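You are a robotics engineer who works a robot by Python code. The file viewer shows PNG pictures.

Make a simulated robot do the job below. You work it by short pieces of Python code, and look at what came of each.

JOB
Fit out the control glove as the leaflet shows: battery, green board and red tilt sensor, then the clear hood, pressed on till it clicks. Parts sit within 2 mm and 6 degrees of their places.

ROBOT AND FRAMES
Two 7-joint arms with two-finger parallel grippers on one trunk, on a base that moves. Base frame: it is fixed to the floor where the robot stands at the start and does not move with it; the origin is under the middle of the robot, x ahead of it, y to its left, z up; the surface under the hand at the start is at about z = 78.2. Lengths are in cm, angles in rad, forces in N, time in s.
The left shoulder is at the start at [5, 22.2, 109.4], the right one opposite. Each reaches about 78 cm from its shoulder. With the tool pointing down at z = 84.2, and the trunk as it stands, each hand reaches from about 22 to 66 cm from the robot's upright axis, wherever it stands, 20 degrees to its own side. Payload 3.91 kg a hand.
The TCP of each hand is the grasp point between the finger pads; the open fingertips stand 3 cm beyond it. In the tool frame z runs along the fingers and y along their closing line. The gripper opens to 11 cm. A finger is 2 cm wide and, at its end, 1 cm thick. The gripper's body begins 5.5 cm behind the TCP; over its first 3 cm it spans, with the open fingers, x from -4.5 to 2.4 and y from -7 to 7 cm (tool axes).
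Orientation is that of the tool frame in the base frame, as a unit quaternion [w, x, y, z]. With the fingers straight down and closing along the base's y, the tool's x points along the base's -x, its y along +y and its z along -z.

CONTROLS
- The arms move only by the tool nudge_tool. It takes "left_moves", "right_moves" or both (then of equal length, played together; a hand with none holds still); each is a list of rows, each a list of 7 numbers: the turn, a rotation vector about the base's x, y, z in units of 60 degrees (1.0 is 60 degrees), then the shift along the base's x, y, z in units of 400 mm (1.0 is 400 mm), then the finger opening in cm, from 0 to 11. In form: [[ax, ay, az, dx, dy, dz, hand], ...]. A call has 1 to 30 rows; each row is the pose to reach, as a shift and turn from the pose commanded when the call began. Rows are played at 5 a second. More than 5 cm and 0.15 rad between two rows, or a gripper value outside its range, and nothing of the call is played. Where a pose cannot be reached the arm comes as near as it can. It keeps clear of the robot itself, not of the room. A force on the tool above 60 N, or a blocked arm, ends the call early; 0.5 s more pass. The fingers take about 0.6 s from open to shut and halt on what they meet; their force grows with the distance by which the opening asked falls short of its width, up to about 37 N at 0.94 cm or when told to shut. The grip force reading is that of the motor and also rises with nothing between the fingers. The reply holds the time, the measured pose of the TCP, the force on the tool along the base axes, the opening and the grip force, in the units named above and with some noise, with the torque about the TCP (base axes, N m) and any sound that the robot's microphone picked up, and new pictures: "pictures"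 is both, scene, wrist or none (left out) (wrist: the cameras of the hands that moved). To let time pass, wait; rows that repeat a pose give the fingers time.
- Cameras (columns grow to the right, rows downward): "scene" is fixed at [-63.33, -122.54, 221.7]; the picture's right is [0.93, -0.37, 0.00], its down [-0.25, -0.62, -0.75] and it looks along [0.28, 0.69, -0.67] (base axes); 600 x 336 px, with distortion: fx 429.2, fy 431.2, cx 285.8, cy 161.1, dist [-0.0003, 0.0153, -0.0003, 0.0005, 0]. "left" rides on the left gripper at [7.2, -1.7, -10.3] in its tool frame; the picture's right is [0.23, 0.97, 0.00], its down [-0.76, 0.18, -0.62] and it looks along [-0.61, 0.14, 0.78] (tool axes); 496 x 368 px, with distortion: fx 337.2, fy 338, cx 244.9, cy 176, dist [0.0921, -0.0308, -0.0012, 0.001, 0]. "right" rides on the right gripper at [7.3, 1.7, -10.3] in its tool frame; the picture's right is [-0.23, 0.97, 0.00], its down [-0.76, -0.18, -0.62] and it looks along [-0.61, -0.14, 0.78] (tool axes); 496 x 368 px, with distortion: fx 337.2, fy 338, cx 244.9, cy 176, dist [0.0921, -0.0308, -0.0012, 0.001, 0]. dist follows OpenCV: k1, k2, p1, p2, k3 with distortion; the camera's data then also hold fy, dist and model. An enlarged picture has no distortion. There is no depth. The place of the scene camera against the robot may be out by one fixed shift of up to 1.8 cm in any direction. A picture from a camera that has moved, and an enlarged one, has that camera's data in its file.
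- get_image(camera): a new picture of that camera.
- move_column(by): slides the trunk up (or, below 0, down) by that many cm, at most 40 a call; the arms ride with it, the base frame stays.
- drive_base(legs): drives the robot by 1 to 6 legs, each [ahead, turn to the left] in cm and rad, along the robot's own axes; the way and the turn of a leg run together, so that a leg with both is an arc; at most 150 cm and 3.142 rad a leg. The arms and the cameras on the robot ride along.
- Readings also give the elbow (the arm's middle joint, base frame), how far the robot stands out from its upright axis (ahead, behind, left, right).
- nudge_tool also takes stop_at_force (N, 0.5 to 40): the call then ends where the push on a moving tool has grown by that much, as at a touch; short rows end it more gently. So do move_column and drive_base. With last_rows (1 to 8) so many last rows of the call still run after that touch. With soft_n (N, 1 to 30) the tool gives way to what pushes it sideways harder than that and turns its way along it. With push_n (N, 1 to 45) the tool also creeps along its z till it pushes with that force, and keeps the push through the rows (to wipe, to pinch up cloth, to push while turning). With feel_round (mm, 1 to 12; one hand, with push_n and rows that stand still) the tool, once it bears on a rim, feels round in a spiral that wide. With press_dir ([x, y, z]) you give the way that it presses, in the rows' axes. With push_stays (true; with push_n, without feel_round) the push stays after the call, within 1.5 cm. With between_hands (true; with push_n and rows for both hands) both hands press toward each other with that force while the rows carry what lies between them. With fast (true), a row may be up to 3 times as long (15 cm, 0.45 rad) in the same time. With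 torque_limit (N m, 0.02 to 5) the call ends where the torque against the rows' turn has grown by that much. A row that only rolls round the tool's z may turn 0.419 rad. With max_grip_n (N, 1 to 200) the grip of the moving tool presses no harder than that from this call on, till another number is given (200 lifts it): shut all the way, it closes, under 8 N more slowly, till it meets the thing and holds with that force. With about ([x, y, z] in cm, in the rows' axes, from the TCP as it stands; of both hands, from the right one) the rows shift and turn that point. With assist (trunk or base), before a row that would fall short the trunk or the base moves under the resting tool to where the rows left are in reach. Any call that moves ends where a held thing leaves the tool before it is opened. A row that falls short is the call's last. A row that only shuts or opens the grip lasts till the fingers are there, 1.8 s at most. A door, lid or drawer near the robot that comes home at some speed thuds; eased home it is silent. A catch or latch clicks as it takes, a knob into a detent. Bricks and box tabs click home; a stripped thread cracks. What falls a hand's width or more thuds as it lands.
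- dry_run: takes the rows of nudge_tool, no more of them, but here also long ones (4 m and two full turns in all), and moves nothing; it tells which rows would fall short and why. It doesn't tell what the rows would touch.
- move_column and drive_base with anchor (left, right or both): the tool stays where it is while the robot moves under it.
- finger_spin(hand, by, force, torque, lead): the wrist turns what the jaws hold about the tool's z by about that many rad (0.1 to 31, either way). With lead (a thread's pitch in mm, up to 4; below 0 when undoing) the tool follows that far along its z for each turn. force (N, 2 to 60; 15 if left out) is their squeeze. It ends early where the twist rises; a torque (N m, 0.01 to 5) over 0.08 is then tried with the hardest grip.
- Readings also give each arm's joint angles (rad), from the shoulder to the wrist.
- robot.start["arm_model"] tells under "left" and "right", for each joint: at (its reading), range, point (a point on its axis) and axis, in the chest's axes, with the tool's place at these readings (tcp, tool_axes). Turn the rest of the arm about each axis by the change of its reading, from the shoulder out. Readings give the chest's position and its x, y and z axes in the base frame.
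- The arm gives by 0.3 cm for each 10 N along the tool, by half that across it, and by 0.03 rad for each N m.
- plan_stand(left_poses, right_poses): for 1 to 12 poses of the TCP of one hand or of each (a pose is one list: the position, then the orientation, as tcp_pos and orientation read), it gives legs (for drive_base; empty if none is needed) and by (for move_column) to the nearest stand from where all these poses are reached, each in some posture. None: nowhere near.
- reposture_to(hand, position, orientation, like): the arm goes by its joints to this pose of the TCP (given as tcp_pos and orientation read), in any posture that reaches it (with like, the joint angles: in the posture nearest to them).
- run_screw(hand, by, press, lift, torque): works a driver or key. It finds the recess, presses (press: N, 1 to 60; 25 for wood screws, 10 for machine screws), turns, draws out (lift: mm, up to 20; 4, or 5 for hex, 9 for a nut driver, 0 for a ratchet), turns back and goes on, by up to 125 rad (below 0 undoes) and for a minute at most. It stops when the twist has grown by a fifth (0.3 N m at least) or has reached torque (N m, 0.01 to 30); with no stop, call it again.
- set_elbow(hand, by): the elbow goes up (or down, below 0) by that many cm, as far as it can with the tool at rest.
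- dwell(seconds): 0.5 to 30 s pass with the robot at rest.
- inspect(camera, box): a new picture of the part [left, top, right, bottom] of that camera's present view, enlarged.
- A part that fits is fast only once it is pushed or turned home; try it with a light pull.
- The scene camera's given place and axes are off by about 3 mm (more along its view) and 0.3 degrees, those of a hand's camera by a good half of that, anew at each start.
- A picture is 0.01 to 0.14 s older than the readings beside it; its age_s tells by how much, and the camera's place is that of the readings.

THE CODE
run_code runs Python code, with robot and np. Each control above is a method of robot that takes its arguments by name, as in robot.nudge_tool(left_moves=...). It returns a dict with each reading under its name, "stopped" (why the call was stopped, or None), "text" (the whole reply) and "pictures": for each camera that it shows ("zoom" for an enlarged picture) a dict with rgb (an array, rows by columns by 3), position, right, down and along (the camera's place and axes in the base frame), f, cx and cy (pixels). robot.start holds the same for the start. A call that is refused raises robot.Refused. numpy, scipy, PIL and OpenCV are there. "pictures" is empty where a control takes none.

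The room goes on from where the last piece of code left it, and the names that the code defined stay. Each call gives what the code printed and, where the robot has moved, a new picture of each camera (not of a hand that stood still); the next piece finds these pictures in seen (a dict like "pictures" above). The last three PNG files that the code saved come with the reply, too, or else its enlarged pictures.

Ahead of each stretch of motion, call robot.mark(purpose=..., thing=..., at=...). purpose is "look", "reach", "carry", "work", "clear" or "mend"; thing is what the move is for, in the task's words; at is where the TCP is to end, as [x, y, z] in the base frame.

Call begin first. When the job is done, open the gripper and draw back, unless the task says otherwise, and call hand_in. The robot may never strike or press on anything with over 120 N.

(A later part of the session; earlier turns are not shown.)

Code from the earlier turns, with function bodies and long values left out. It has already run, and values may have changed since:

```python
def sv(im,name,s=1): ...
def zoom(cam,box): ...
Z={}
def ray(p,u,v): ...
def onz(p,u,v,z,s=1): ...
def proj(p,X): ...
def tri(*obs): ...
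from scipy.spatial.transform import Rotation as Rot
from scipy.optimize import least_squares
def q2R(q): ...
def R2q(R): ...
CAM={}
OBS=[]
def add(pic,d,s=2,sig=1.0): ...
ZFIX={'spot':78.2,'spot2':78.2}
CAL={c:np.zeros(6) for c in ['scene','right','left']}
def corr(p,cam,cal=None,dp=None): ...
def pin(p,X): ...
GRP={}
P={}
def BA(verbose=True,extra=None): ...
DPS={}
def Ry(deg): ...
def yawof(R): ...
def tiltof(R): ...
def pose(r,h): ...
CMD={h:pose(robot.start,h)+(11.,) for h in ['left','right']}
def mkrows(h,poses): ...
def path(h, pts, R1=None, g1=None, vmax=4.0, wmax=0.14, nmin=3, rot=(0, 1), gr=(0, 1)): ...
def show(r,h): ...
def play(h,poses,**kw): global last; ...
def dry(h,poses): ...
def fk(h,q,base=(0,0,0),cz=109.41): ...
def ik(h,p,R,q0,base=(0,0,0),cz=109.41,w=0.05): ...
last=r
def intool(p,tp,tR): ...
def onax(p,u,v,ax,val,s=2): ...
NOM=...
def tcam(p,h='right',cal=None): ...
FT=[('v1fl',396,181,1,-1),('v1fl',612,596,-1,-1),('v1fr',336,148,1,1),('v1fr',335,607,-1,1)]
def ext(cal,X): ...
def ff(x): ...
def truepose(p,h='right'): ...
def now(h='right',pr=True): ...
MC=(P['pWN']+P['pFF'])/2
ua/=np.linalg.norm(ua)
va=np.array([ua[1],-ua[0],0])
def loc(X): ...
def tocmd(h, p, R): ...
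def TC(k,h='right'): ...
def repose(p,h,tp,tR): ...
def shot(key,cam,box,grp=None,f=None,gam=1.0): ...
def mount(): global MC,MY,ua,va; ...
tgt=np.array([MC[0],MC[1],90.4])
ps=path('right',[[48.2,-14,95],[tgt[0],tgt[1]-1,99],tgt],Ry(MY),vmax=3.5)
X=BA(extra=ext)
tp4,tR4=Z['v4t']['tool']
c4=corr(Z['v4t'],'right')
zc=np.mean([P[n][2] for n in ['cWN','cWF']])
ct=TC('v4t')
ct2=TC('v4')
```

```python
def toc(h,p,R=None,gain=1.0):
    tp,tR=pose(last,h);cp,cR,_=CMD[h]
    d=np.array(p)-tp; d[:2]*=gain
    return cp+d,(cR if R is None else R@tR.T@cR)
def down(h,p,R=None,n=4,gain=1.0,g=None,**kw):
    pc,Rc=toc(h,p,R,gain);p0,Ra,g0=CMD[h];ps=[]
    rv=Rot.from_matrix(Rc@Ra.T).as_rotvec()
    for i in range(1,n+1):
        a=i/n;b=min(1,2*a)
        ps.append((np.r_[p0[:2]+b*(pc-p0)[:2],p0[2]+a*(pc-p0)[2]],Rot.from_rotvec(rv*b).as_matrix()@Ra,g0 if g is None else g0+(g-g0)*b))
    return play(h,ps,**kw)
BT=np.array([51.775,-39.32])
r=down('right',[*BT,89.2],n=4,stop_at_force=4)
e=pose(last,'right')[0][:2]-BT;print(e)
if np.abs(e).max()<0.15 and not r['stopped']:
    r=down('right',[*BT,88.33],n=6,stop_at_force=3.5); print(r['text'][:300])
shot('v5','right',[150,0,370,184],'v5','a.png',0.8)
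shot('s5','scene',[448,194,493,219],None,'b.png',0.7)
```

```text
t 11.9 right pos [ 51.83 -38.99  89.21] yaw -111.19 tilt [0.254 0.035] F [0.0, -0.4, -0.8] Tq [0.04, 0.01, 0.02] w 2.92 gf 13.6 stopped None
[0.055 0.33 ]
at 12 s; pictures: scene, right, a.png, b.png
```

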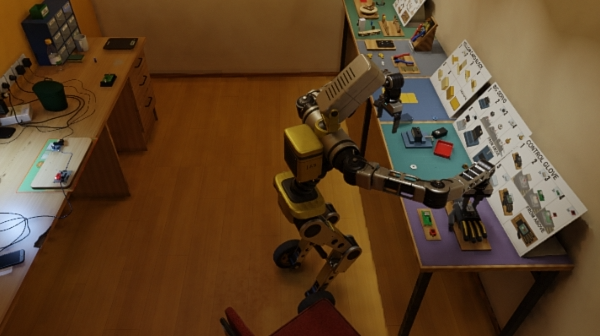

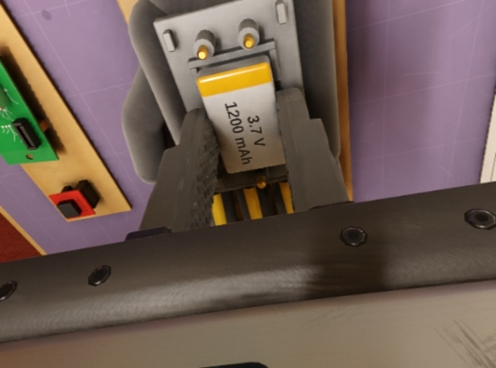

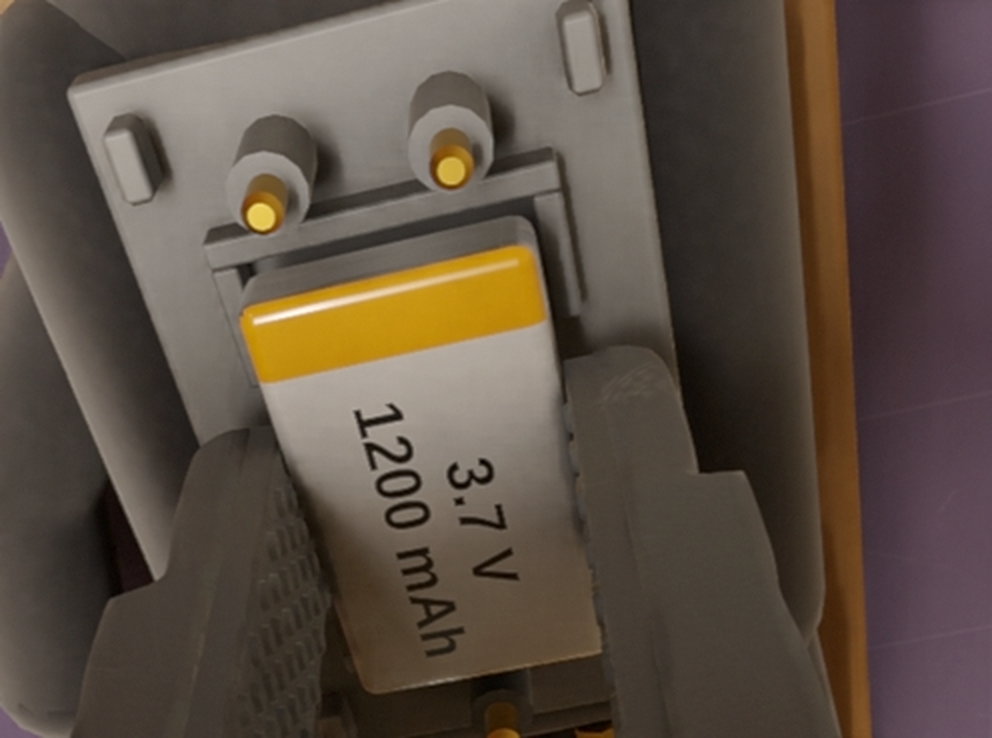

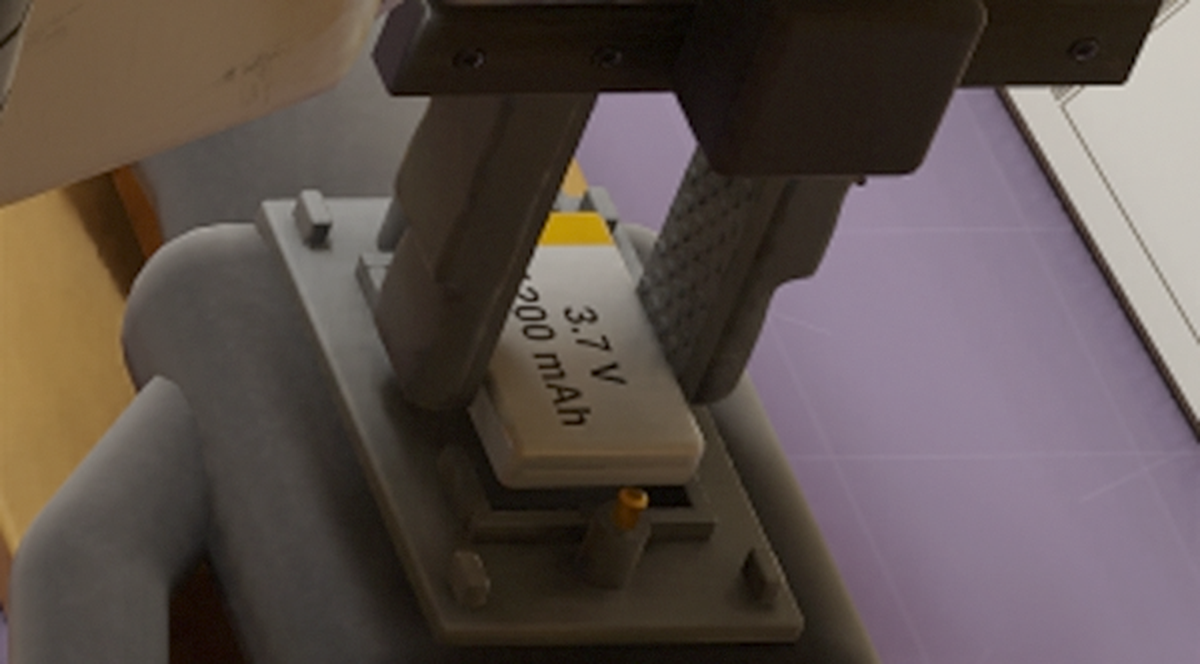

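```python
def vispose(k,d,h='right',s=2,pr=True,PP=None):
    # hand position from known points, orientation from the reading
    PP=PP or P
    c=corr(Z[k],h);tp,tR=Z[k]['tool']
    uv=np.array([((u+.5)/s-.5,(v+.5)/s-.5) for u,v in d.values()]);X=np.array([PP[n] for n in d])
    def f(x):
        q=dict(c);q['position']=c['position']+x;return (pin(q,X)-uv).ravel()
    so=least_squares(f,np.zeros(3))
    if pr: print(k,'visual',tp+so.x,'read',tp,'camplace',truepose(Z[k]['orig'],h)[0],'cmd',CMD[h][0],'rms %.2f'%np.sqrt((so.fun**2).mean()))
    return tp+so.x
vispose('v4t',dict(pinWN=(350,262),pinWF=(617.5,196),cWN=(264,313),cWF=(766,193),pWN=(74,93)))
v5=vispose('v5',dict(pinWN=(261,217),pinWF=(451,171),cWN=(204,246),cWF=(556,164),pWN=(67,94)))
print(last['right_joint angles'],last['chest position'],last['robot x, y, heading'],last['left_tcp_pos'])
```

```text
v4t visual [ 51.771 -39.276  90.538] read [ 51.78 -39.31  90.58] camplace [ 51.697 -39.109  90.368] cmd [ 51.846 -39.189  89.02 ] rms 0.45
v5 visual [ 51.85  -39.278  89.217] read [ 51.83 -38.99  89.21] camplace [ 51.759 -39.174  89.182] cmd [ 51.846 -39.189  89.02 ] rms 0.34
[1.71, 0.955, -1.836, 1.257, -1.447, 1.447, -0.916] [0.09, -0.02, 109.3] [0.07, -0.0, -0.001] [34.16, 1.58, 108.72]
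at 12 s; pictures: none, as the robot has not moved
```

```python
GCMD={'v1':[48.154,-13.7,91.0],'v2':[48.304,-13.807,81.384],'v3':[48.145,-13.912,81.46],'v4':[51.851,-39.179,90.4],'v5':[51.846,-39.189,89.02]}
def repose(p,h,tp,tR,cmd=None):
    if 'orig' not in p: p['orig']={k:p[k] for k in ['position','right','down','along']}
    p['read']=(tp,tR)
    pc,Rc=truepose(p['orig'],h)
    R=Rot.from_matrix([tR,Rc]).mean().as_matrix()
    t=np.mean([tp,pc]+([np.array(cmd)] if cmd is not None else []),0)
    p['position']=t+R@NOM[h]['position']
    for k in ['right','down','along']: p[k]=R@NOM[h][k]
    p['tool']=(t,R)
for k in Z:
    if CAM[k]!='scene': repose(Z[k],CAM[k],*Z[k]['tool'],GCMD.get(GRP.get(k)))
def shot(key,cam,box,grp=None,f=None,gam=1.0):
    r=robot.inspect(camera=cam,box=[int(round(b)) for b in box]); Z[key]=r['pictures']['zoom']; CAM[key]=cam
    if cam!='scene': GRP[key]=grp; repose(Z[key],cam,*pose(last,cam),CMD[cam][0])
    if f: sv((255*(Z[key]['rgb']/255.)**gam).astype(np.uint8),f,2)
    return Z[key]
def BA(verbose=True,extra=None):
    grp=lambda k: GRP.get(k,CAM[k]+'0')
    cnt={}
    for o in OBS: cnt.setdefault(o[1],set()).add(grp(o[0]))
    names=[n for n in cnt if len(cnt[n])>1]
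    ob=[o for o in OBS if o[1] in names]
    pics=sorted({o[0] for o in ob}); gs=sorted({grp(k) for k in pics if CAM[k]!='scene'})
    X0=np.array([P[n] if n in P else tri(*[(corr(Z[o[0]],CAM[o[0]]),o[2],o[3]) for o in ob if o[1]==n])[0] for n in names])
    cams=['scene','right','left']
    by={k:[o for o in ob if o[0]==k] for k in pics}
    def un(x):
        cal={c:x[6*i:6*i+6] for i,c in enumerate(cams)}
        dps={g:x[18+6*i:24+6*i] for i,g in enumerate(gs)}
        return cal,dps,dict(zip(names,x[18+6*len(gs):].reshape(-1,3)))
    def f(x,det=False):
        cal,dps,X=un(x);r=[];D={}
        for k in pics:
            p=corr(Z[k],CAM[k],cal,dps.get(grp(k)))
            e=(pin(p,np.array([X[o[1]] for o in by[k]]))-np.array([o[2:4] for o in by[k]]))/np.array([o[4]*.6 for o in by[k]])[:,None]
            r.append(e.ravel());D[k]=e
        r.append(cal['scene']/np.array([1,1,1,.005,.005,.005]))
        for c in cams[1:]: r.append(cal[c]/np.array([.15,.15,.2,.003,.003,.003]))
        for g in gs: r.append(dps[g]/np.array([.09,.09,.09,.001,.001,.001]))
        r.append(np.array([(X[n][2]-z)/.07 for n,z in ZFIX.items() if n in X]))
        if extra: r.append(extra(cal,X))
        return D if det else np.concatenate(r)
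    x0=np.concatenate([CAL[c] for c in cams]+[DPS.get(g,np.zeros(6)) for g in gs]+[X0.ravel()])
    s=least_squares(f,x0,x_scale='jac',loss='soft_l1',f_scale=2,max_nfev=15)
    cal,dps,X=un(s.x);CAL.update(cal);P.update(X);DPS.update(dps)
    sd=np.sqrt(np.diag(np.linalg.inv(s.jac.T@s.jac)))
    if verbose:
        for i,c in enumerate(cams): print(c,cal[c][:3],np.degrees(cal[c][3:]),'sd',sd[6*i:6*i+3],np.degrees(sd[6*i+3:6*i+6]))
        for k,e in f(s.x,True).items(): print(k,round(float(np.sqrt((e**2).mean())),2),[by[k][i][1] for i in range(len(e)) if np.abs(e[i]).max()>2.5] or '',end='; ')
        print()
    return X
def ext(cal,X):
    r=[]
    for k,u,v,sx,sy in FT:
        h=CAM[k];e=pin(tcam(Z[k],h,cal=cal),[sx*0.96,sy*5.49,3.0])[0]-[(u+.5)/2-.5,(v+.5)/2-.5]; r+=list(e/5)
    for a,b in [('pWN','pFN'),('pFN','pFF'),('pinWN','pinWF'),('pinWN','pinF'),('cWN','cFF'),('cFN','cWF')]: r.append((X[a][2]-X[b][2])/.02)
    return np.array(r)
def W(k): return corr(Z[k],CAM[k],None,DPS.get(GRP.get(k,CAM[k]+'0')))
add('v5',dict(pinWN=(261,217),pinWF=(451,171),cWN=(204,246),cWF=(556,164),pWN=(67,94)),sig=1.2)
X=BA(extra=ext);print({g:d[:3] for g,d in DPS.items()});print(ext(CAL,X)*5);mount()
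for n in ['cWN','cFN','cFF','cWF','pinWN','pinWF','pinF']: print(n,P[n],loc(P[n]))
v5=vispose('v5',dict(pinWN=(261,217),pinWF=(451,171),cWN=(204,246),cWF=(556,164),pWN=(67,94)))
R5=Z['v5']['tool'][1];CC=np.mean([P[n] for n in ['cWN','cFN','cFF','cWF']],0)
print('cradle centre in tool',R5.T@(CC-v5))
ct=TC('v4t');ct2=TC('v4')
for zt in [2.4,2.5,2.6]:
    print(zt,'far',[onax(ct2,u,v,2,zt) for u,v in [(385,683),(600,642)]],'near top',[onax(ct,u,v,2,zt+.05) for u,v in [(340,467),(690,384)]],'bot',[onax(ct,u,v,2,zt+.8) for u,v in [(340,418),(690,338)]])
    print('   L',onax(ct,320,580,2,zt+.05),'R',onax(ct,758,495,2,zt+.05))
```

```text
scene [0.395 0.661 1.016] [-0.175 -0.217  0.242] sd [0.364 0.404 0.402] [0.108 0.106 0.118]
right [-0.039  0.096 -0.104] [-0.199  0.019  0.081] sd [0.036 0.032 0.049] [0.088 0.097 0.097]
left [-0.091 -0.063 -0.088] [ 0.049 -0.028  0.004] sd [0.122 0.121 0.155] [0.14  0.146 0.133]
L1 0.34 ; R1 0.32 ; br 0.22 ; gr 0.59 ; gs 0.6 ; h1 0.68 ; h2 0.3 ; ps 0.39 ; s3 1.7 ['matc']; s_bat 1.2 ; sr 0.57 ; ss 1.03 ['chFN']; v1b 0.18 ; v1m 0.26 ; v1w 0.31 ; v3m 0.45 ; v4p 0.72 ; v4t 0.49 ; v5 0.29 ; 
{'left0': array([-0.032, -0.022, -0.018]), 'right0': array([-0.047, -0.02 ,  0.006]), 'v1': array([ 0.046,  0.051, -0.015]), 'v3': array([-0.006,  0.069, -0.084]), 'v4': array([-0.066, -0.01 , -0.125]), 'v5': array([ 0.013,  0.01 , -0.051])}
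[ 3.392 -1.132  4.123 -2.3   -3.704  1.138 -2.913  0.795 -1.06  -1.97   1.746 -0.174 -0.231 -2.948]
MC [ 51.779 -39.197  85.013] yaw -111.13421210916322
cWN [ 51.088 -35.886  85.512] [ 2.839 -1.839  0.499]
cFN [ 49.036 -41.169  85.524] [-2.829 -1.848  0.51 ]
cFF [ 52.498 -42.513  85.513] [-2.834  1.866  0.5  ]
cWF [ 54.523 -37.22   85.535] [2.833 1.847 0.522]
pinWN [ 52.162 -35.695  86.836] [ 3.404 -0.905  1.823]
pinWF [ 53.837 -36.345  86.829] [3.401 0.892 1.816]
pinF [ 50.546 -42.346  86.837] [-3.382 -0.015  1.824]
v5 visual [ 51.84  -39.101  89.2  ] read [ 51.812 -39.118  89.137] camplace [ 51.759 -39.174  89.182] cmd [ 51.846 -39.189  89.02 ] rms 0.20
cradle centre in tool [-0.115 -0.032  3.679]
2.4 far [array([-2.418, -1.111,  2.4  ]), array([-2.408,  1.202,  2.4  ])] near top [array([ 2.459, -1.092,  2.45 ]), array([2.472, 1.181, 2.45 ])] bot [array([ 2.501, -1.15 ,  3.2  ]), array([2.486, 1.213, 3.2  ])]
   L [ 1.75  -1.453  2.45 ] R [1.664 1.46  2.45 ]
2.5 far [array([-2.494, -1.133,  2.5  ]), array([-2.483,  1.199,  2.5  ])] near top [array([ 2.422, -1.113,  2.55 ]), array([2.434, 1.177, 2.55 ])] bot [array([ 2.465, -1.171,  3.3  ]), array([2.451, 1.21 , 3.3  ])]
   L [ 1.707 -1.477  2.55 ] R [1.621 1.459 2.55 ]
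2.6 far [array([-2.57 , -1.154,  2.6  ]), array([-2.559,  1.195,  2.6  ])] near top [array([ 2.384, -1.134,  2.65 ]), array([2.397, 1.173, 2.65 ])] bot [array([ 2.43 , -1.191,  3.4  ]), array([2.416, 1.206, 3.4  ])]
   L [ 1.664 -1.501  2.65 ] R [1.577 1.457 2.65 ]
at 12 s; pictures: none, as the robot has not moved
```

```python
def rel(h,d,n=4,k=2,dyaw=0,g=None,**kw):
    # sideways part in the first k rows, the height evenly
    p0,Ra,g0=CMD[h];d=np.array(d,float);ps=[]
    for i in range(1,n+1):
        a=i/n;b=min(1,i/k)
        ps.append((p0+d*[b,b,a],Rot.from_euler('z',dyaw*b,degrees=True).as_matrix()@Ra,g0 if g is None else g0+(g-g0)*b))
    return play(h,ps,**kw)
def extra_text(r): return [l for l in r['text'].split('\n') if not l.startswith(('left_','right_','chest','clock','trunk','robot x','stands'))]
r=rel('right',[-.075,-.083,-0.98],n=6,k=1,stop_at_force=4);print(extra_text(r))
shot('v6','right',[150,0,370,184],'v6','a.png',0.8)
shot('s6','scene',[448,194,493,219],None,'b.png',0.7)
```

```text
t 13.7 right pos [ 51.74 -39.28  88.47] yaw -111.19 tilt [0.254 0.035] F [-0.1, 0.1, -0.2] Tq [-0.02, 0.04, 0.01] w 2.92 gf 13.4 stopped stopped in row 6 (right hand): the force on the tool changed by as much as was asked; the commanded pose now lies on the row's line, as far along as the tool got
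["right joints allow a turn about the tool's z of: [3.84, -2.094]", "stopped in row 6 (right hand): the force on the tool changed by as much as was asked; the commanded pose now lies on the row's line, as far along as the tool got"]
at 14 s; pictures: scene, right, a.png, b.png
```

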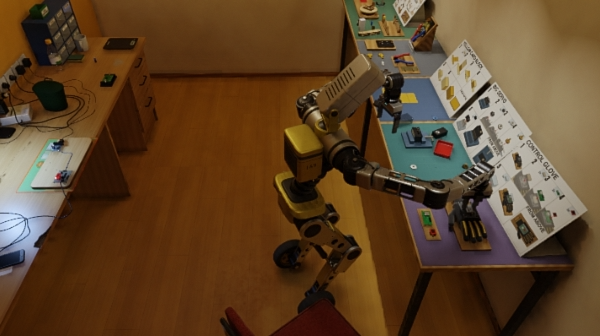

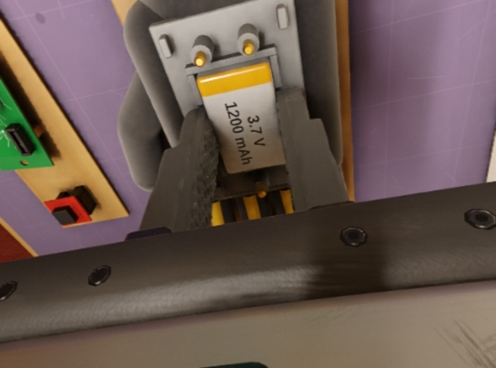

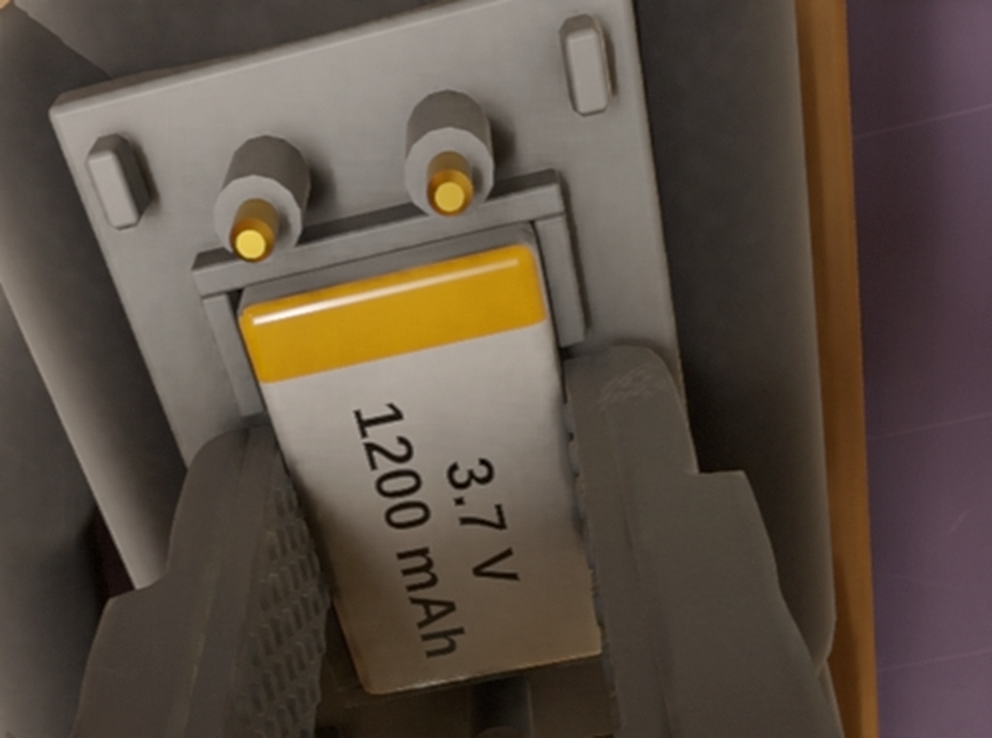

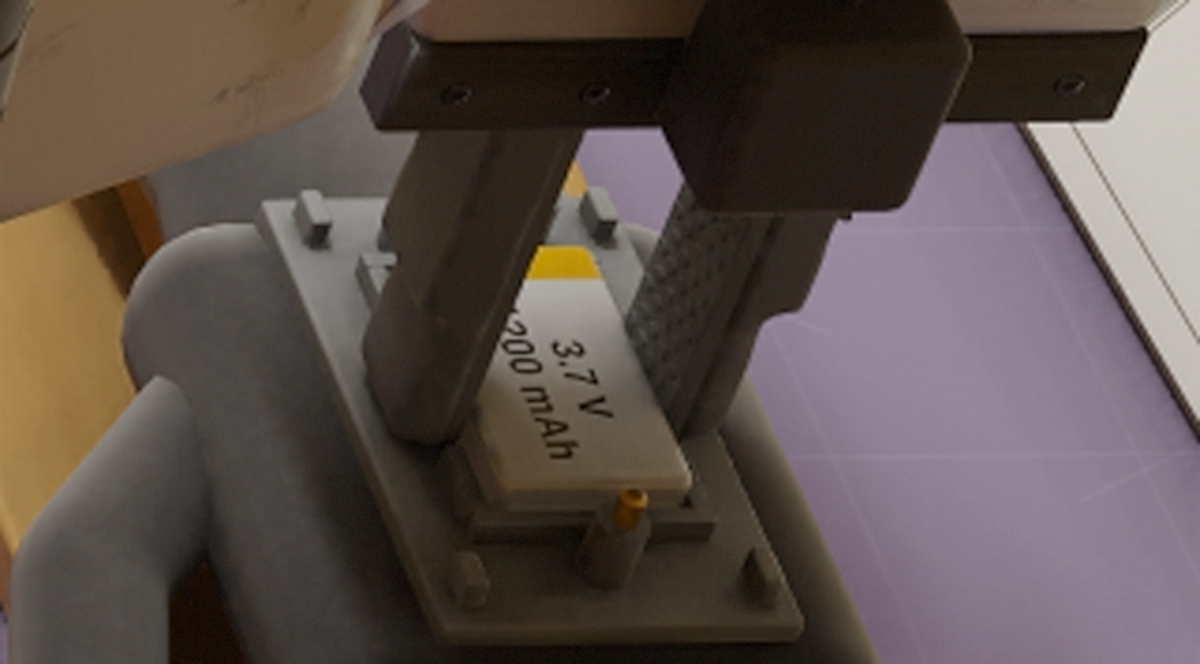

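```python
d6=dict(pinWN=(251,244),pinWF=(449,196),cWN=(191,270),cWF=(560,184),pWN=(49,111))
v6=vispose('v6',d6);print('cradle centre in tool',R5.T@(CC-v6),'plate',v6[2]-MC[2])
for n in ['bWN','bWF','bFN','bFF','hF','hWN','canWN','canWF','canFN','canFF','sWN','sWF','sFF','sFN','chWN','chWF','chFF','chFN','trayFF']: print(n,P[n])
BC=np.mean([P[n] for n in ['bWN','bWF','bFN','bFF']],0)
ub=(P['bWN']+P['bWF']-P['bFN']-P['bFF'])/2;print(BC,np.linalg.norm(ub),np.degrees(np.arctan2(ub[1],ub[0]))-180)
ub[2]=0;ub/=np.linalg.norm(ub);vb=np.array([ub[1],-ub[0],0])
lb=lambda X:np.array([(X-BC)@ub,(X-BC)@vb,X[2]-BC[2]])
for n in ['bWN','bWF','bFN','bFF','hF','hWN','canWN','canWF','canFN','canFF']: print(n,lb(P[n]))
print('hWF',lb(onz(W('br'),784,380,BC[2],2)),'hole d',np.linalg.norm(onz(W('br'),812,190,BC[2],2)-onz(W('br'),862,196,BC[2],2)))
print('pin d',np.linalg.norm(onz(W('v4t'),587,185,86.65,2)-onz(W('v4t'),650,185,86.65,2)))
for a,b in [((171,150),(397,290)),((220,143),(388,350)),((249,290),(213,236)),((297,287),(202,301))]:
    X_,e=tri((W('v4p'),*a,2),(W('br'),*b,2));print('sock',lb(X_),e)
```

```text
v6 visual [ 51.835 -39.146  88.441] read [ 51.728 -39.244  88.48 ] camplace [ 51.704 -39.172  88.499] cmd [ 51.74 -39.28  88.47] rms 0.38
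cradle centre in tool [-0.07  -0.04   2.919] plate 3.427147017972999
bWN [ 37.352 -28.827  79.726]
bWF [ 40.532 -30.499  79.772]
bFN [ 33.749 -35.693  79.718]
bFF [ 36.915 -37.372  79.713]
hF [ 35.552 -36.105  79.733]
hWN [ 37.903 -29.678  79.786]
canWN [ 37.483 -30.369  80.661]
canWF [ 39.194 -31.259  80.707]
canFN [ 36.583 -32.077  80.741]
canFF [ 38.301 -32.982  80.727]
sWN [ 34.016 -38.953  80.222]
sWF [ 36.241 -39.809  80.224]
sFF [ 35.296 -42.221  80.262]
sFN [ 33.082 -41.331  80.224]
chWN [ 34.272 -39.693  80.815]
chWF [ 35.371 -40.123  80.811]
chFF [ 34.863 -41.404  80.844]
chFN [ 33.772 -40.971  80.843]
trayFF [ 36.342 -44.423  78.55 ]
[ 37.137 -33.098  79.732] 7.760433105415091 -117.72334574396571
bWN [ 3.88  -1.797 -0.006]
bWF [3.88  1.797 0.039]
bFN [-3.874 -1.792 -0.014]
bFF [-3.887  1.792 -0.019]
hF [-3.399 -0.005  0.001]
hWN [ 3.384 -0.913  0.054]
canWN [ 2.577 -0.963  0.929]
canWF [2.585 0.966 0.975]
canFN [ 0.646 -0.965  1.009]
canFF [0.645 0.977 0.995]
hWF [3.392 0.901 0.   ] hole d 0.49246840255267826
pin d 0.4100608541913856
sock [-0.523  0.816  0.724] [0.064, 0.064]
sock [-0.496  1.392  0.705] [0.046, 0.046]
sock [-2.38   0.786  0.739] [0.036, 0.036]
sock [-2.375  1.392  0.77 ] [0.021, 0.021]
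at 14 s; pictures: none, as the robot has not moved
```

```python
rs=[lb(onz(W('v4p'),u,v,78.55,2)) for u,v in [(366,153),(343,118)]];print('riser',rs)
CMD['right']=(np.array([51.771,-39.272,88.38]),CMD['right'][1],0.0)
if max(x[1] for x in rs)<1.6:
    robot.mark(purpose='clear',thing='battery',at=[51.8,-39.2,92.0])
    p0,Ra,_=CMD['right']
    r=play('right',[(p0,Ra,4.0)])
    G=np.array([BC[0],BC[1],82.25])
    ps=path('right',[[51.8,-39.25,97],[G[0],G[1],97],G+[0,0,4],G],Ry(-117.72),5.0,vmax=3.0,rot=(.15,.8),gr=(.15,.6))
    print(np.array([p for p,_,_ in ps]))
    robot.mark(purpose='reach',thing='green board',at=G.tolist())
    r=play('right',ps)
    shot('v7','right',[120,20,380,215],'v7','a.png',0.8)
    shot('s7','scene',[448,194,493,219],None,'b.png',0.7)
    shot('s7b','scene',[402,200,460,232],None,'c.png',0.7)
```

```text
riser [array([-1.659,  1.722, -1.182]), array([-1.164,  1.658, -1.182])]
at 14 s; pictures: none, as the robot has not moved
```

```python
robot.mark(purpose='clear',thing='battery',at=[51.8,-39.2,92.0])
p0,Ra,_=CMD['right']
r=play('right',[(p0,Ra,4.0)])
G=np.array([BC[0],BC[1],82.2])
ps=path('right',[[51.8,-39.25,98],[G[0],G[1],98],G+[0,0,4],G],Ry(-117.72),5.0,vmax=3.0,rot=(.15,.8),gr=(.15,.6))
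print(np.array([p for p,_,_ in ps]))
robot.mark(purpose='reach',thing='green board',at=G.tolist())
r=play('right',ps)
shot('v7','right',[120,20,380,215],'v7','a.png',0.8)
shot('s7','scene',[448,194,493,219],None,'b.png',0.7)
shot('s7b','scene',[402,200,460,232],None,'c.png',0.7)
```

```text
t 14.5 right pos [ 51.84 -39.27  88.51] yaw -111.19 tilt [0.254 0.035] F [-0.6, 1.4, -0.3] Tq [0.01, 0.0, 0.0] w 4.03 gf 0.1 stopped None
[[ 51.759 -39.265  88.842]
 [ 51.559 -39.176  90.208]
 [ 50.632 -38.78   92.269]
 [ 48.675 -37.951  94.011]
 [ 46.223 -36.918  94.722]
 [ 43.697 -35.854  94.423]
 [ 41.4   -34.889  93.235]
 [ 39.547 -34.11   91.342]
 [ 38.237 -33.56   88.971]
 [ 37.465 -33.235  86.334]
 [ 37.182 -33.117  84.047]
 [ 37.138 -33.098  82.662]
 [ 37.137 -33.098  82.2  ]]
t 17.4 right pos [ 36.84 -33.03  82.26] yaw -117.74 tilt [ 0.157 -0.039] F [1.0, 0.1, -0.1] Tq [0.02, 0.07, 0.02] w 4.9 gf 0.1 stopped None
at 17 s; pictures: scene, right, a.png, b.png, c.png
```

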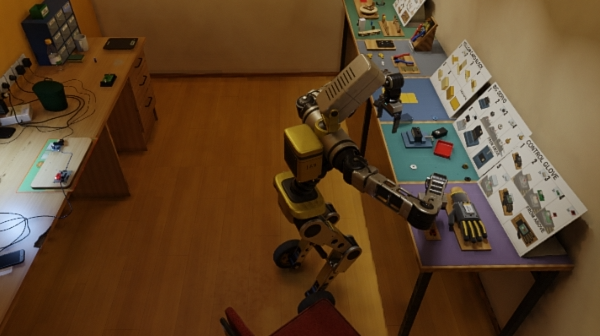

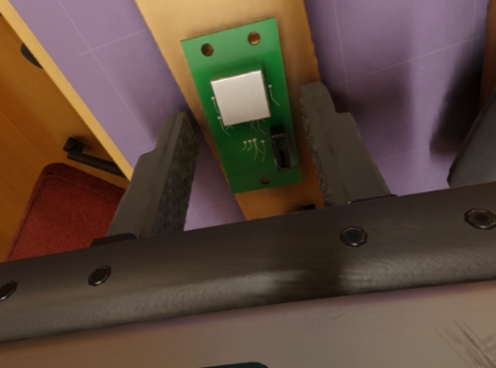

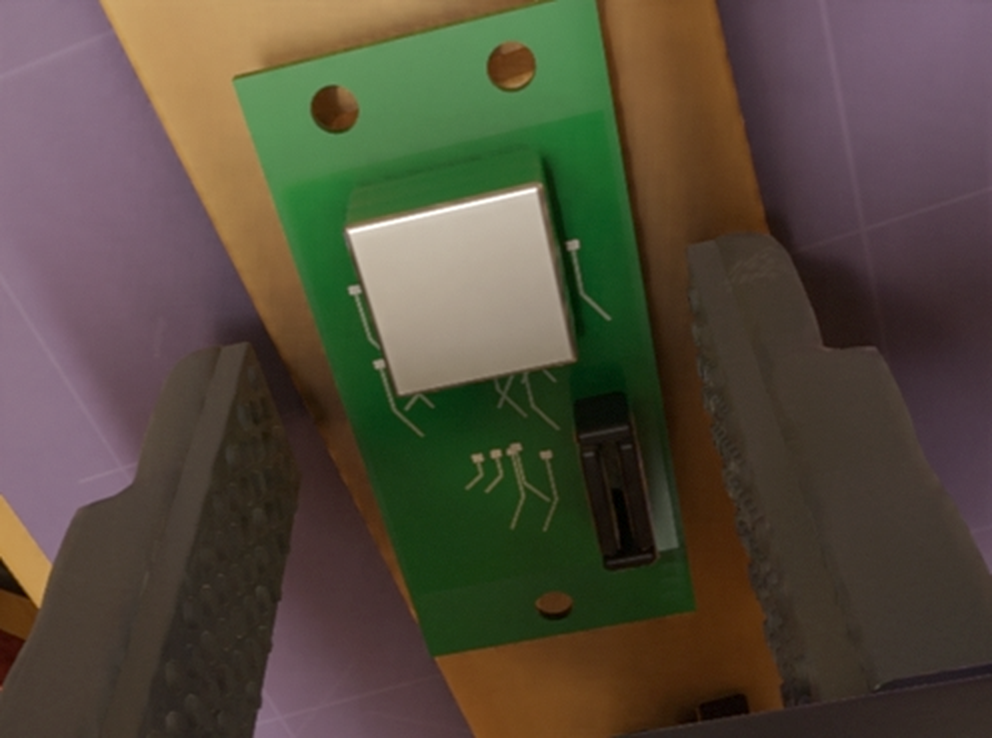

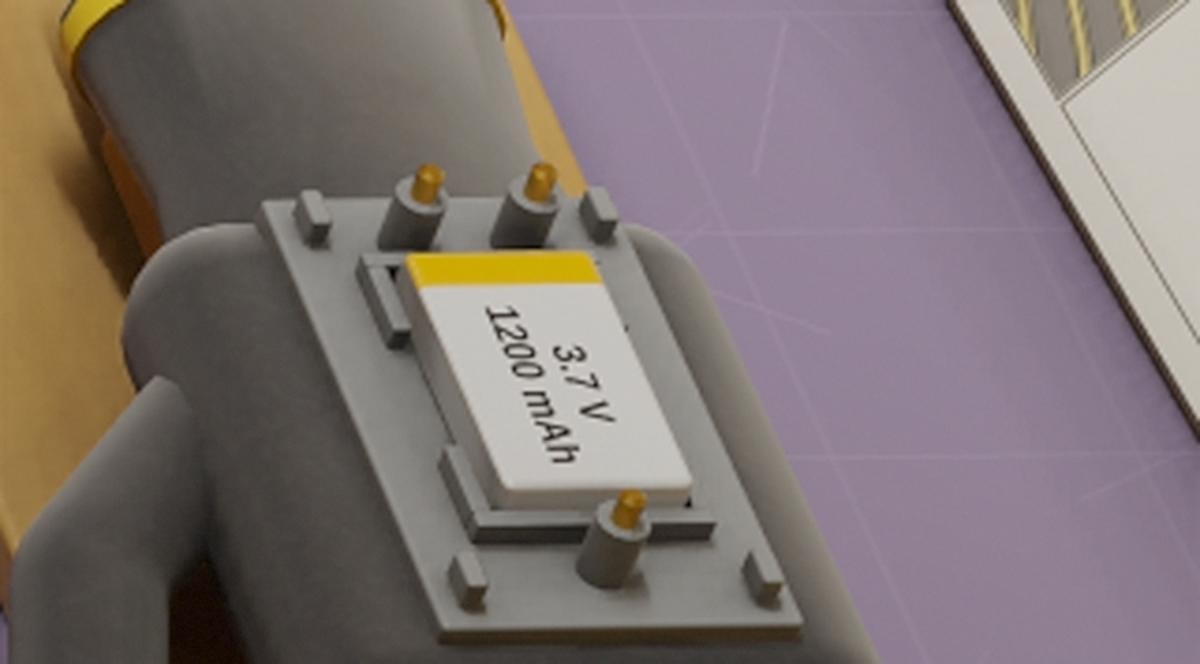

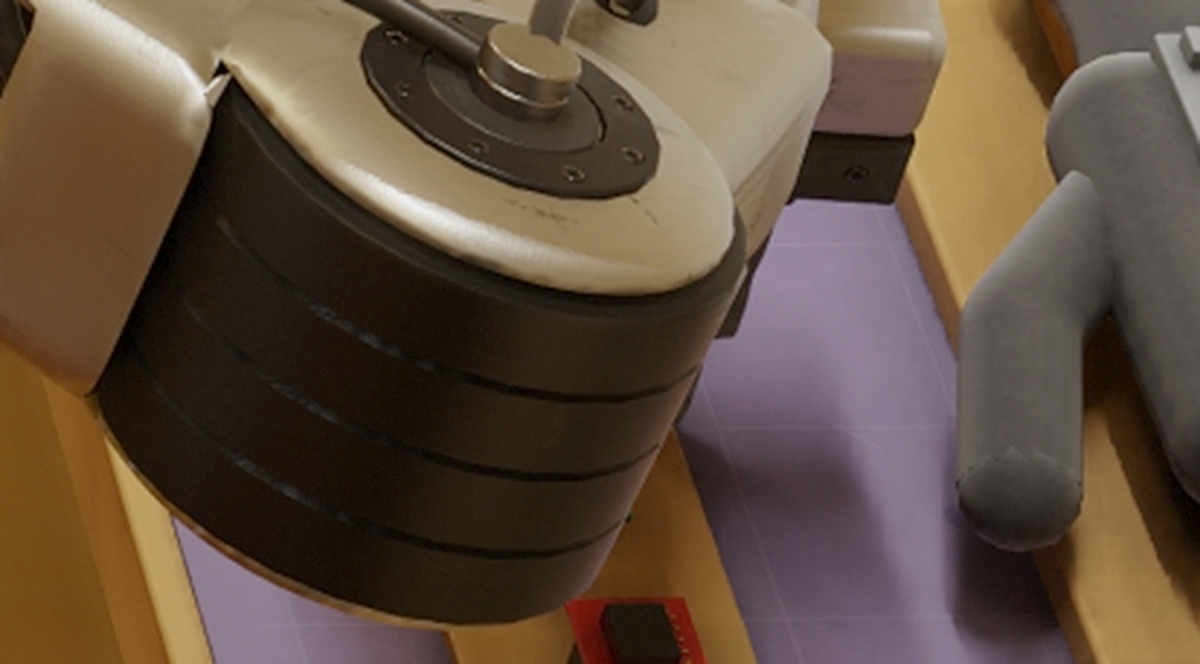

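```python
d7=dict(hWN=(334.5,109),hWF=(511.5,65.5),hF=(554,605),bWN=(233,80),bFN=(432,657),bFF=(695,610),canWN=(345,229),canWF=(543,182),canFF=(577,360),canFN=(397,397))
add('v7',d7,sig=1.3);add('v6',d6,sig=1.3)
X=BA(extra=ext);mount()
BM=dict(hWN=(3.39,-.9,0),hWF=(3.39,.9,0),hF=(-3.39,0,0),bWN=(3.88,-1.8,0),bWF=(3.88,1.8,0),bFN=(-3.88,-1.8,0),bFF=(-3.88,1.8,0),canWN=(2.58,-.97,-.98),canWF=(2.58,.97,-.98),canFN=(.645,-.97,-.98),canFF=(.645,.97,-.98))
def pnp(k,d,M,h='right',x0=(0,0,3,0,0,0),tilt_sd=0.05,pr=True):
    c=TC(k,h);uv=np.array([((u+.5)/2-.5,(v+.5)/2-.5) for u,v in d.values()]);X=np.array([M[n] for n in d],float)
    f=lambda x:np.r_[(pin(c,Rot.from_rotvec(x[3:]).apply(X)+x[:3])-uv).ravel()/.5,x[3:5]/tilt_sd]
    s=least_squares(f,np.array(x0,float))
    if pr: print(k,'in tool',s.x[:3],'rot deg',np.degrees(s.x[3:]),'rms %.2f'%(np.sqrt((s.fun[:-2]**2).mean())*.5))
    return s.x
x=pnp('v7',d7,BM);x=pnp('v7',d7,BM,tilt_sd=.001)
BC=np.mean([P[n] for n in ['bWN','bWF','bFN','bFF']],0)
for n in d7: print(n,lb(P[n]))
```

```text
scene [0.141 0.698 1.188] [-0.171 -0.135  0.235] sd [0.351 0.389 0.382] [0.103 0.102 0.115]
right [-0.046  0.097 -0.115] [-0.196  0.029  0.127] sd [0.036 0.031 0.048] [0.084 0.094 0.094]
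left [-0.09  -0.06  -0.101] [ 0.042 -0.03   0.017] sd [0.122 0.12  0.155] [0.139 0.146 0.131]
L1 0.34 ; R1 0.31 ; br 0.4 ; gr 0.57 ; gs 0.62 ; h1 0.64 ; h2 0.28 ; ps 0.46 ; s3 1.72 ['matc']; s_bat 1.22 ['g1']; sr 0.56 ; ss 1.03 ['chFN']; v1b 0.18 ; v1m 0.26 ; v1w 0.31 ; v3m 0.45 ; v4p 0.7 ; v4t 0.53 ; v5 0.36 ; v6 0.36 ; v7 0.52 ; 
MC [ 51.743 -39.205  85.023] yaw -111.19791584553639
v7 in tool [0.007 0.183 2.55 ] rot deg [0.38  0.312 0.284] rms 0.56
v7 in tool [-0.006  0.182  2.573] rot deg [0.02  0.035 0.238] rms 0.61
hWN [ 3.395 -0.901  0.017]
hWF [ 3.394  0.903 -0.007]
hF [-3.395 -0.009 -0.009]
bWN [ 3.886 -1.79  -0.02 ]
bFN [-3.876 -1.791 -0.007]
bFF [-3.888  1.781 -0.013]
canWN [ 2.565 -0.97   0.968]
canWF [2.581 0.978 0.968]
canFF [0.642 0.974 1.001]
canFN [ 0.648 -0.966  1.007]
at 17 s; pictures: none, as the robot has not moved
```

```python
p0,Ra,_=CMD['right'];p=p0+Ra@np.array([0,.18,0])
r=play('right',[(p,Ra,4.3),(p,Ra,0.0)],max_grip_n=20)
shot('v8','right',[150,5,350,205],'v8','a.png',0.8)
```

```text
t 18.5 right pos [ 37.24 -33.1   82.4 ] yaw -117.58 tilt [ 0.059 -0.098] F [-0.1, 0.4, 0.1] Tq [0.01, 0.02, 0.01] w 3.49 gf 16.6 stopped None
at 19 s; pictures: scene, right, a.png
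```

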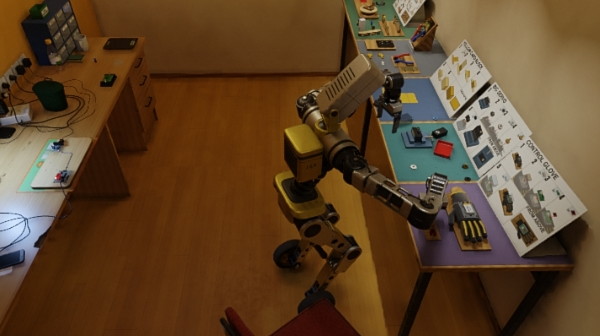

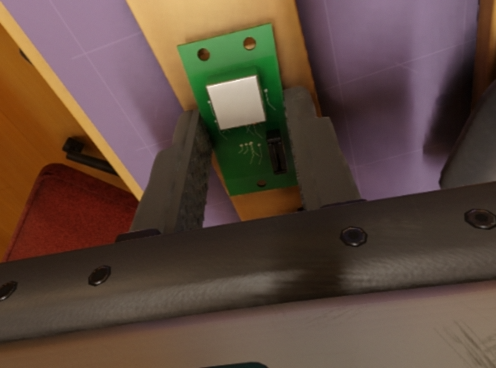

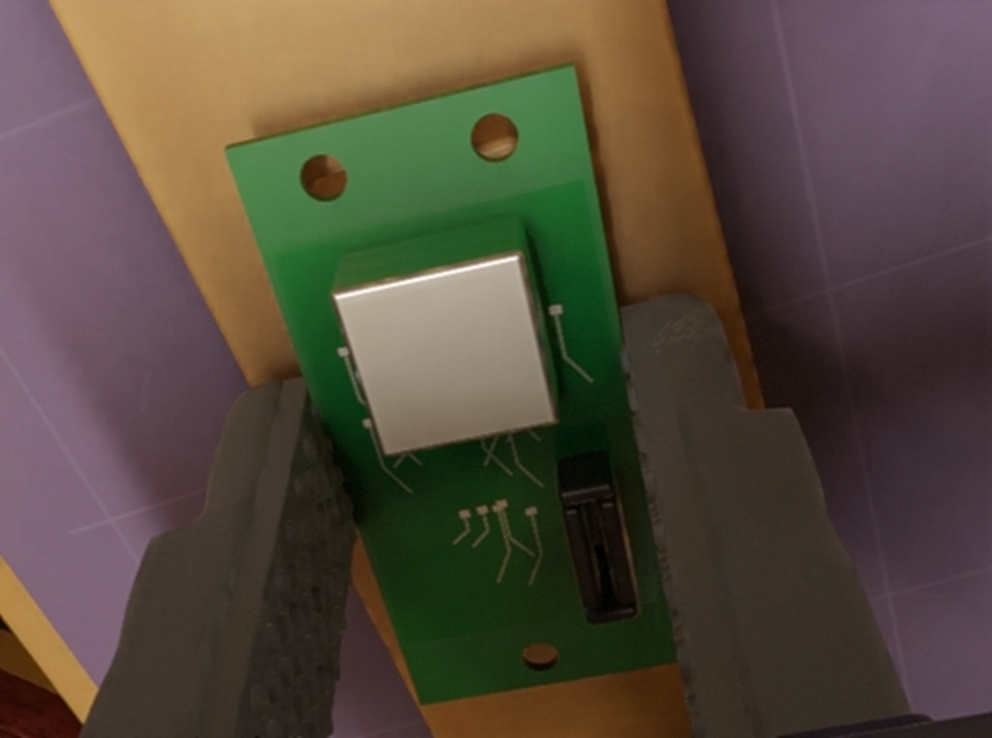

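```python
d8=dict(hWN=(324,178),hWF=(494.5,137),hF=(540,656),bWN=(225,149),bWF=(575,67),bFN=(421,704),canWN=(333,293),canWF=(522,252),canFF=(557,422),canFN=(383,457))
xb=pnp('v8',d8,BM,tilt_sd=.005)
H=np.array([MC[0],MC[1],90.3]);p0=CMD['right'][0]
ps=path('right',[p0+[0,0,7],p0+[0,0,16],H+[0,0,6],H],Ry(MY),vmax=3.0,rot=(.15,.8))
print(np.array([p for p,_,_ in ps]))
robot.mark(purpose='carry',thing='green board',at=[float(MC[0]),float(MC[1]),89.05])
r=play('right',ps)
shot('v9','right',[150,0,350,200],'v9','a.png',0.8)
shot('v9t','right',[155,0,305,111],'v9','b.png',0.8)
shot('s9','scene',[448,194,493,219],None,'c.png',0.7)
```

```text
v8 in tool [-0.148 -0.02   2.584] rot deg [-0.425  0.234  0.267] rms 0.50
[[ 37.296 -33.182  82.693]
 [ 37.314 -33.189  84.17 ]
 [ 37.484 -33.26   86.625]
 [ 38.12  -33.525  89.492]
 [ 39.474 -34.09   92.04 ]
 [ 41.596 -34.974  93.866]
 [ 44.19  -36.056  94.732]
 [ 46.908 -37.189  94.678]
 [ 49.479 -38.261  93.736]
 [ 51.187 -38.973  92.144]
 [ 51.706 -39.19   90.79 ]
 [ 51.743 -39.205  90.3  ]]
t 21.4 right pos [ 51.92 -39.15  90.43] yaw -111.19 tilt [-0.189 -0.13 ] F [0.4, -0.2, 0.4] Tq [0.0, 0.0, -0.01] w 3.49 gf 17.2 stopped None
at 21 s; pictures: scene, right, a.png, b.png, c.png
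```

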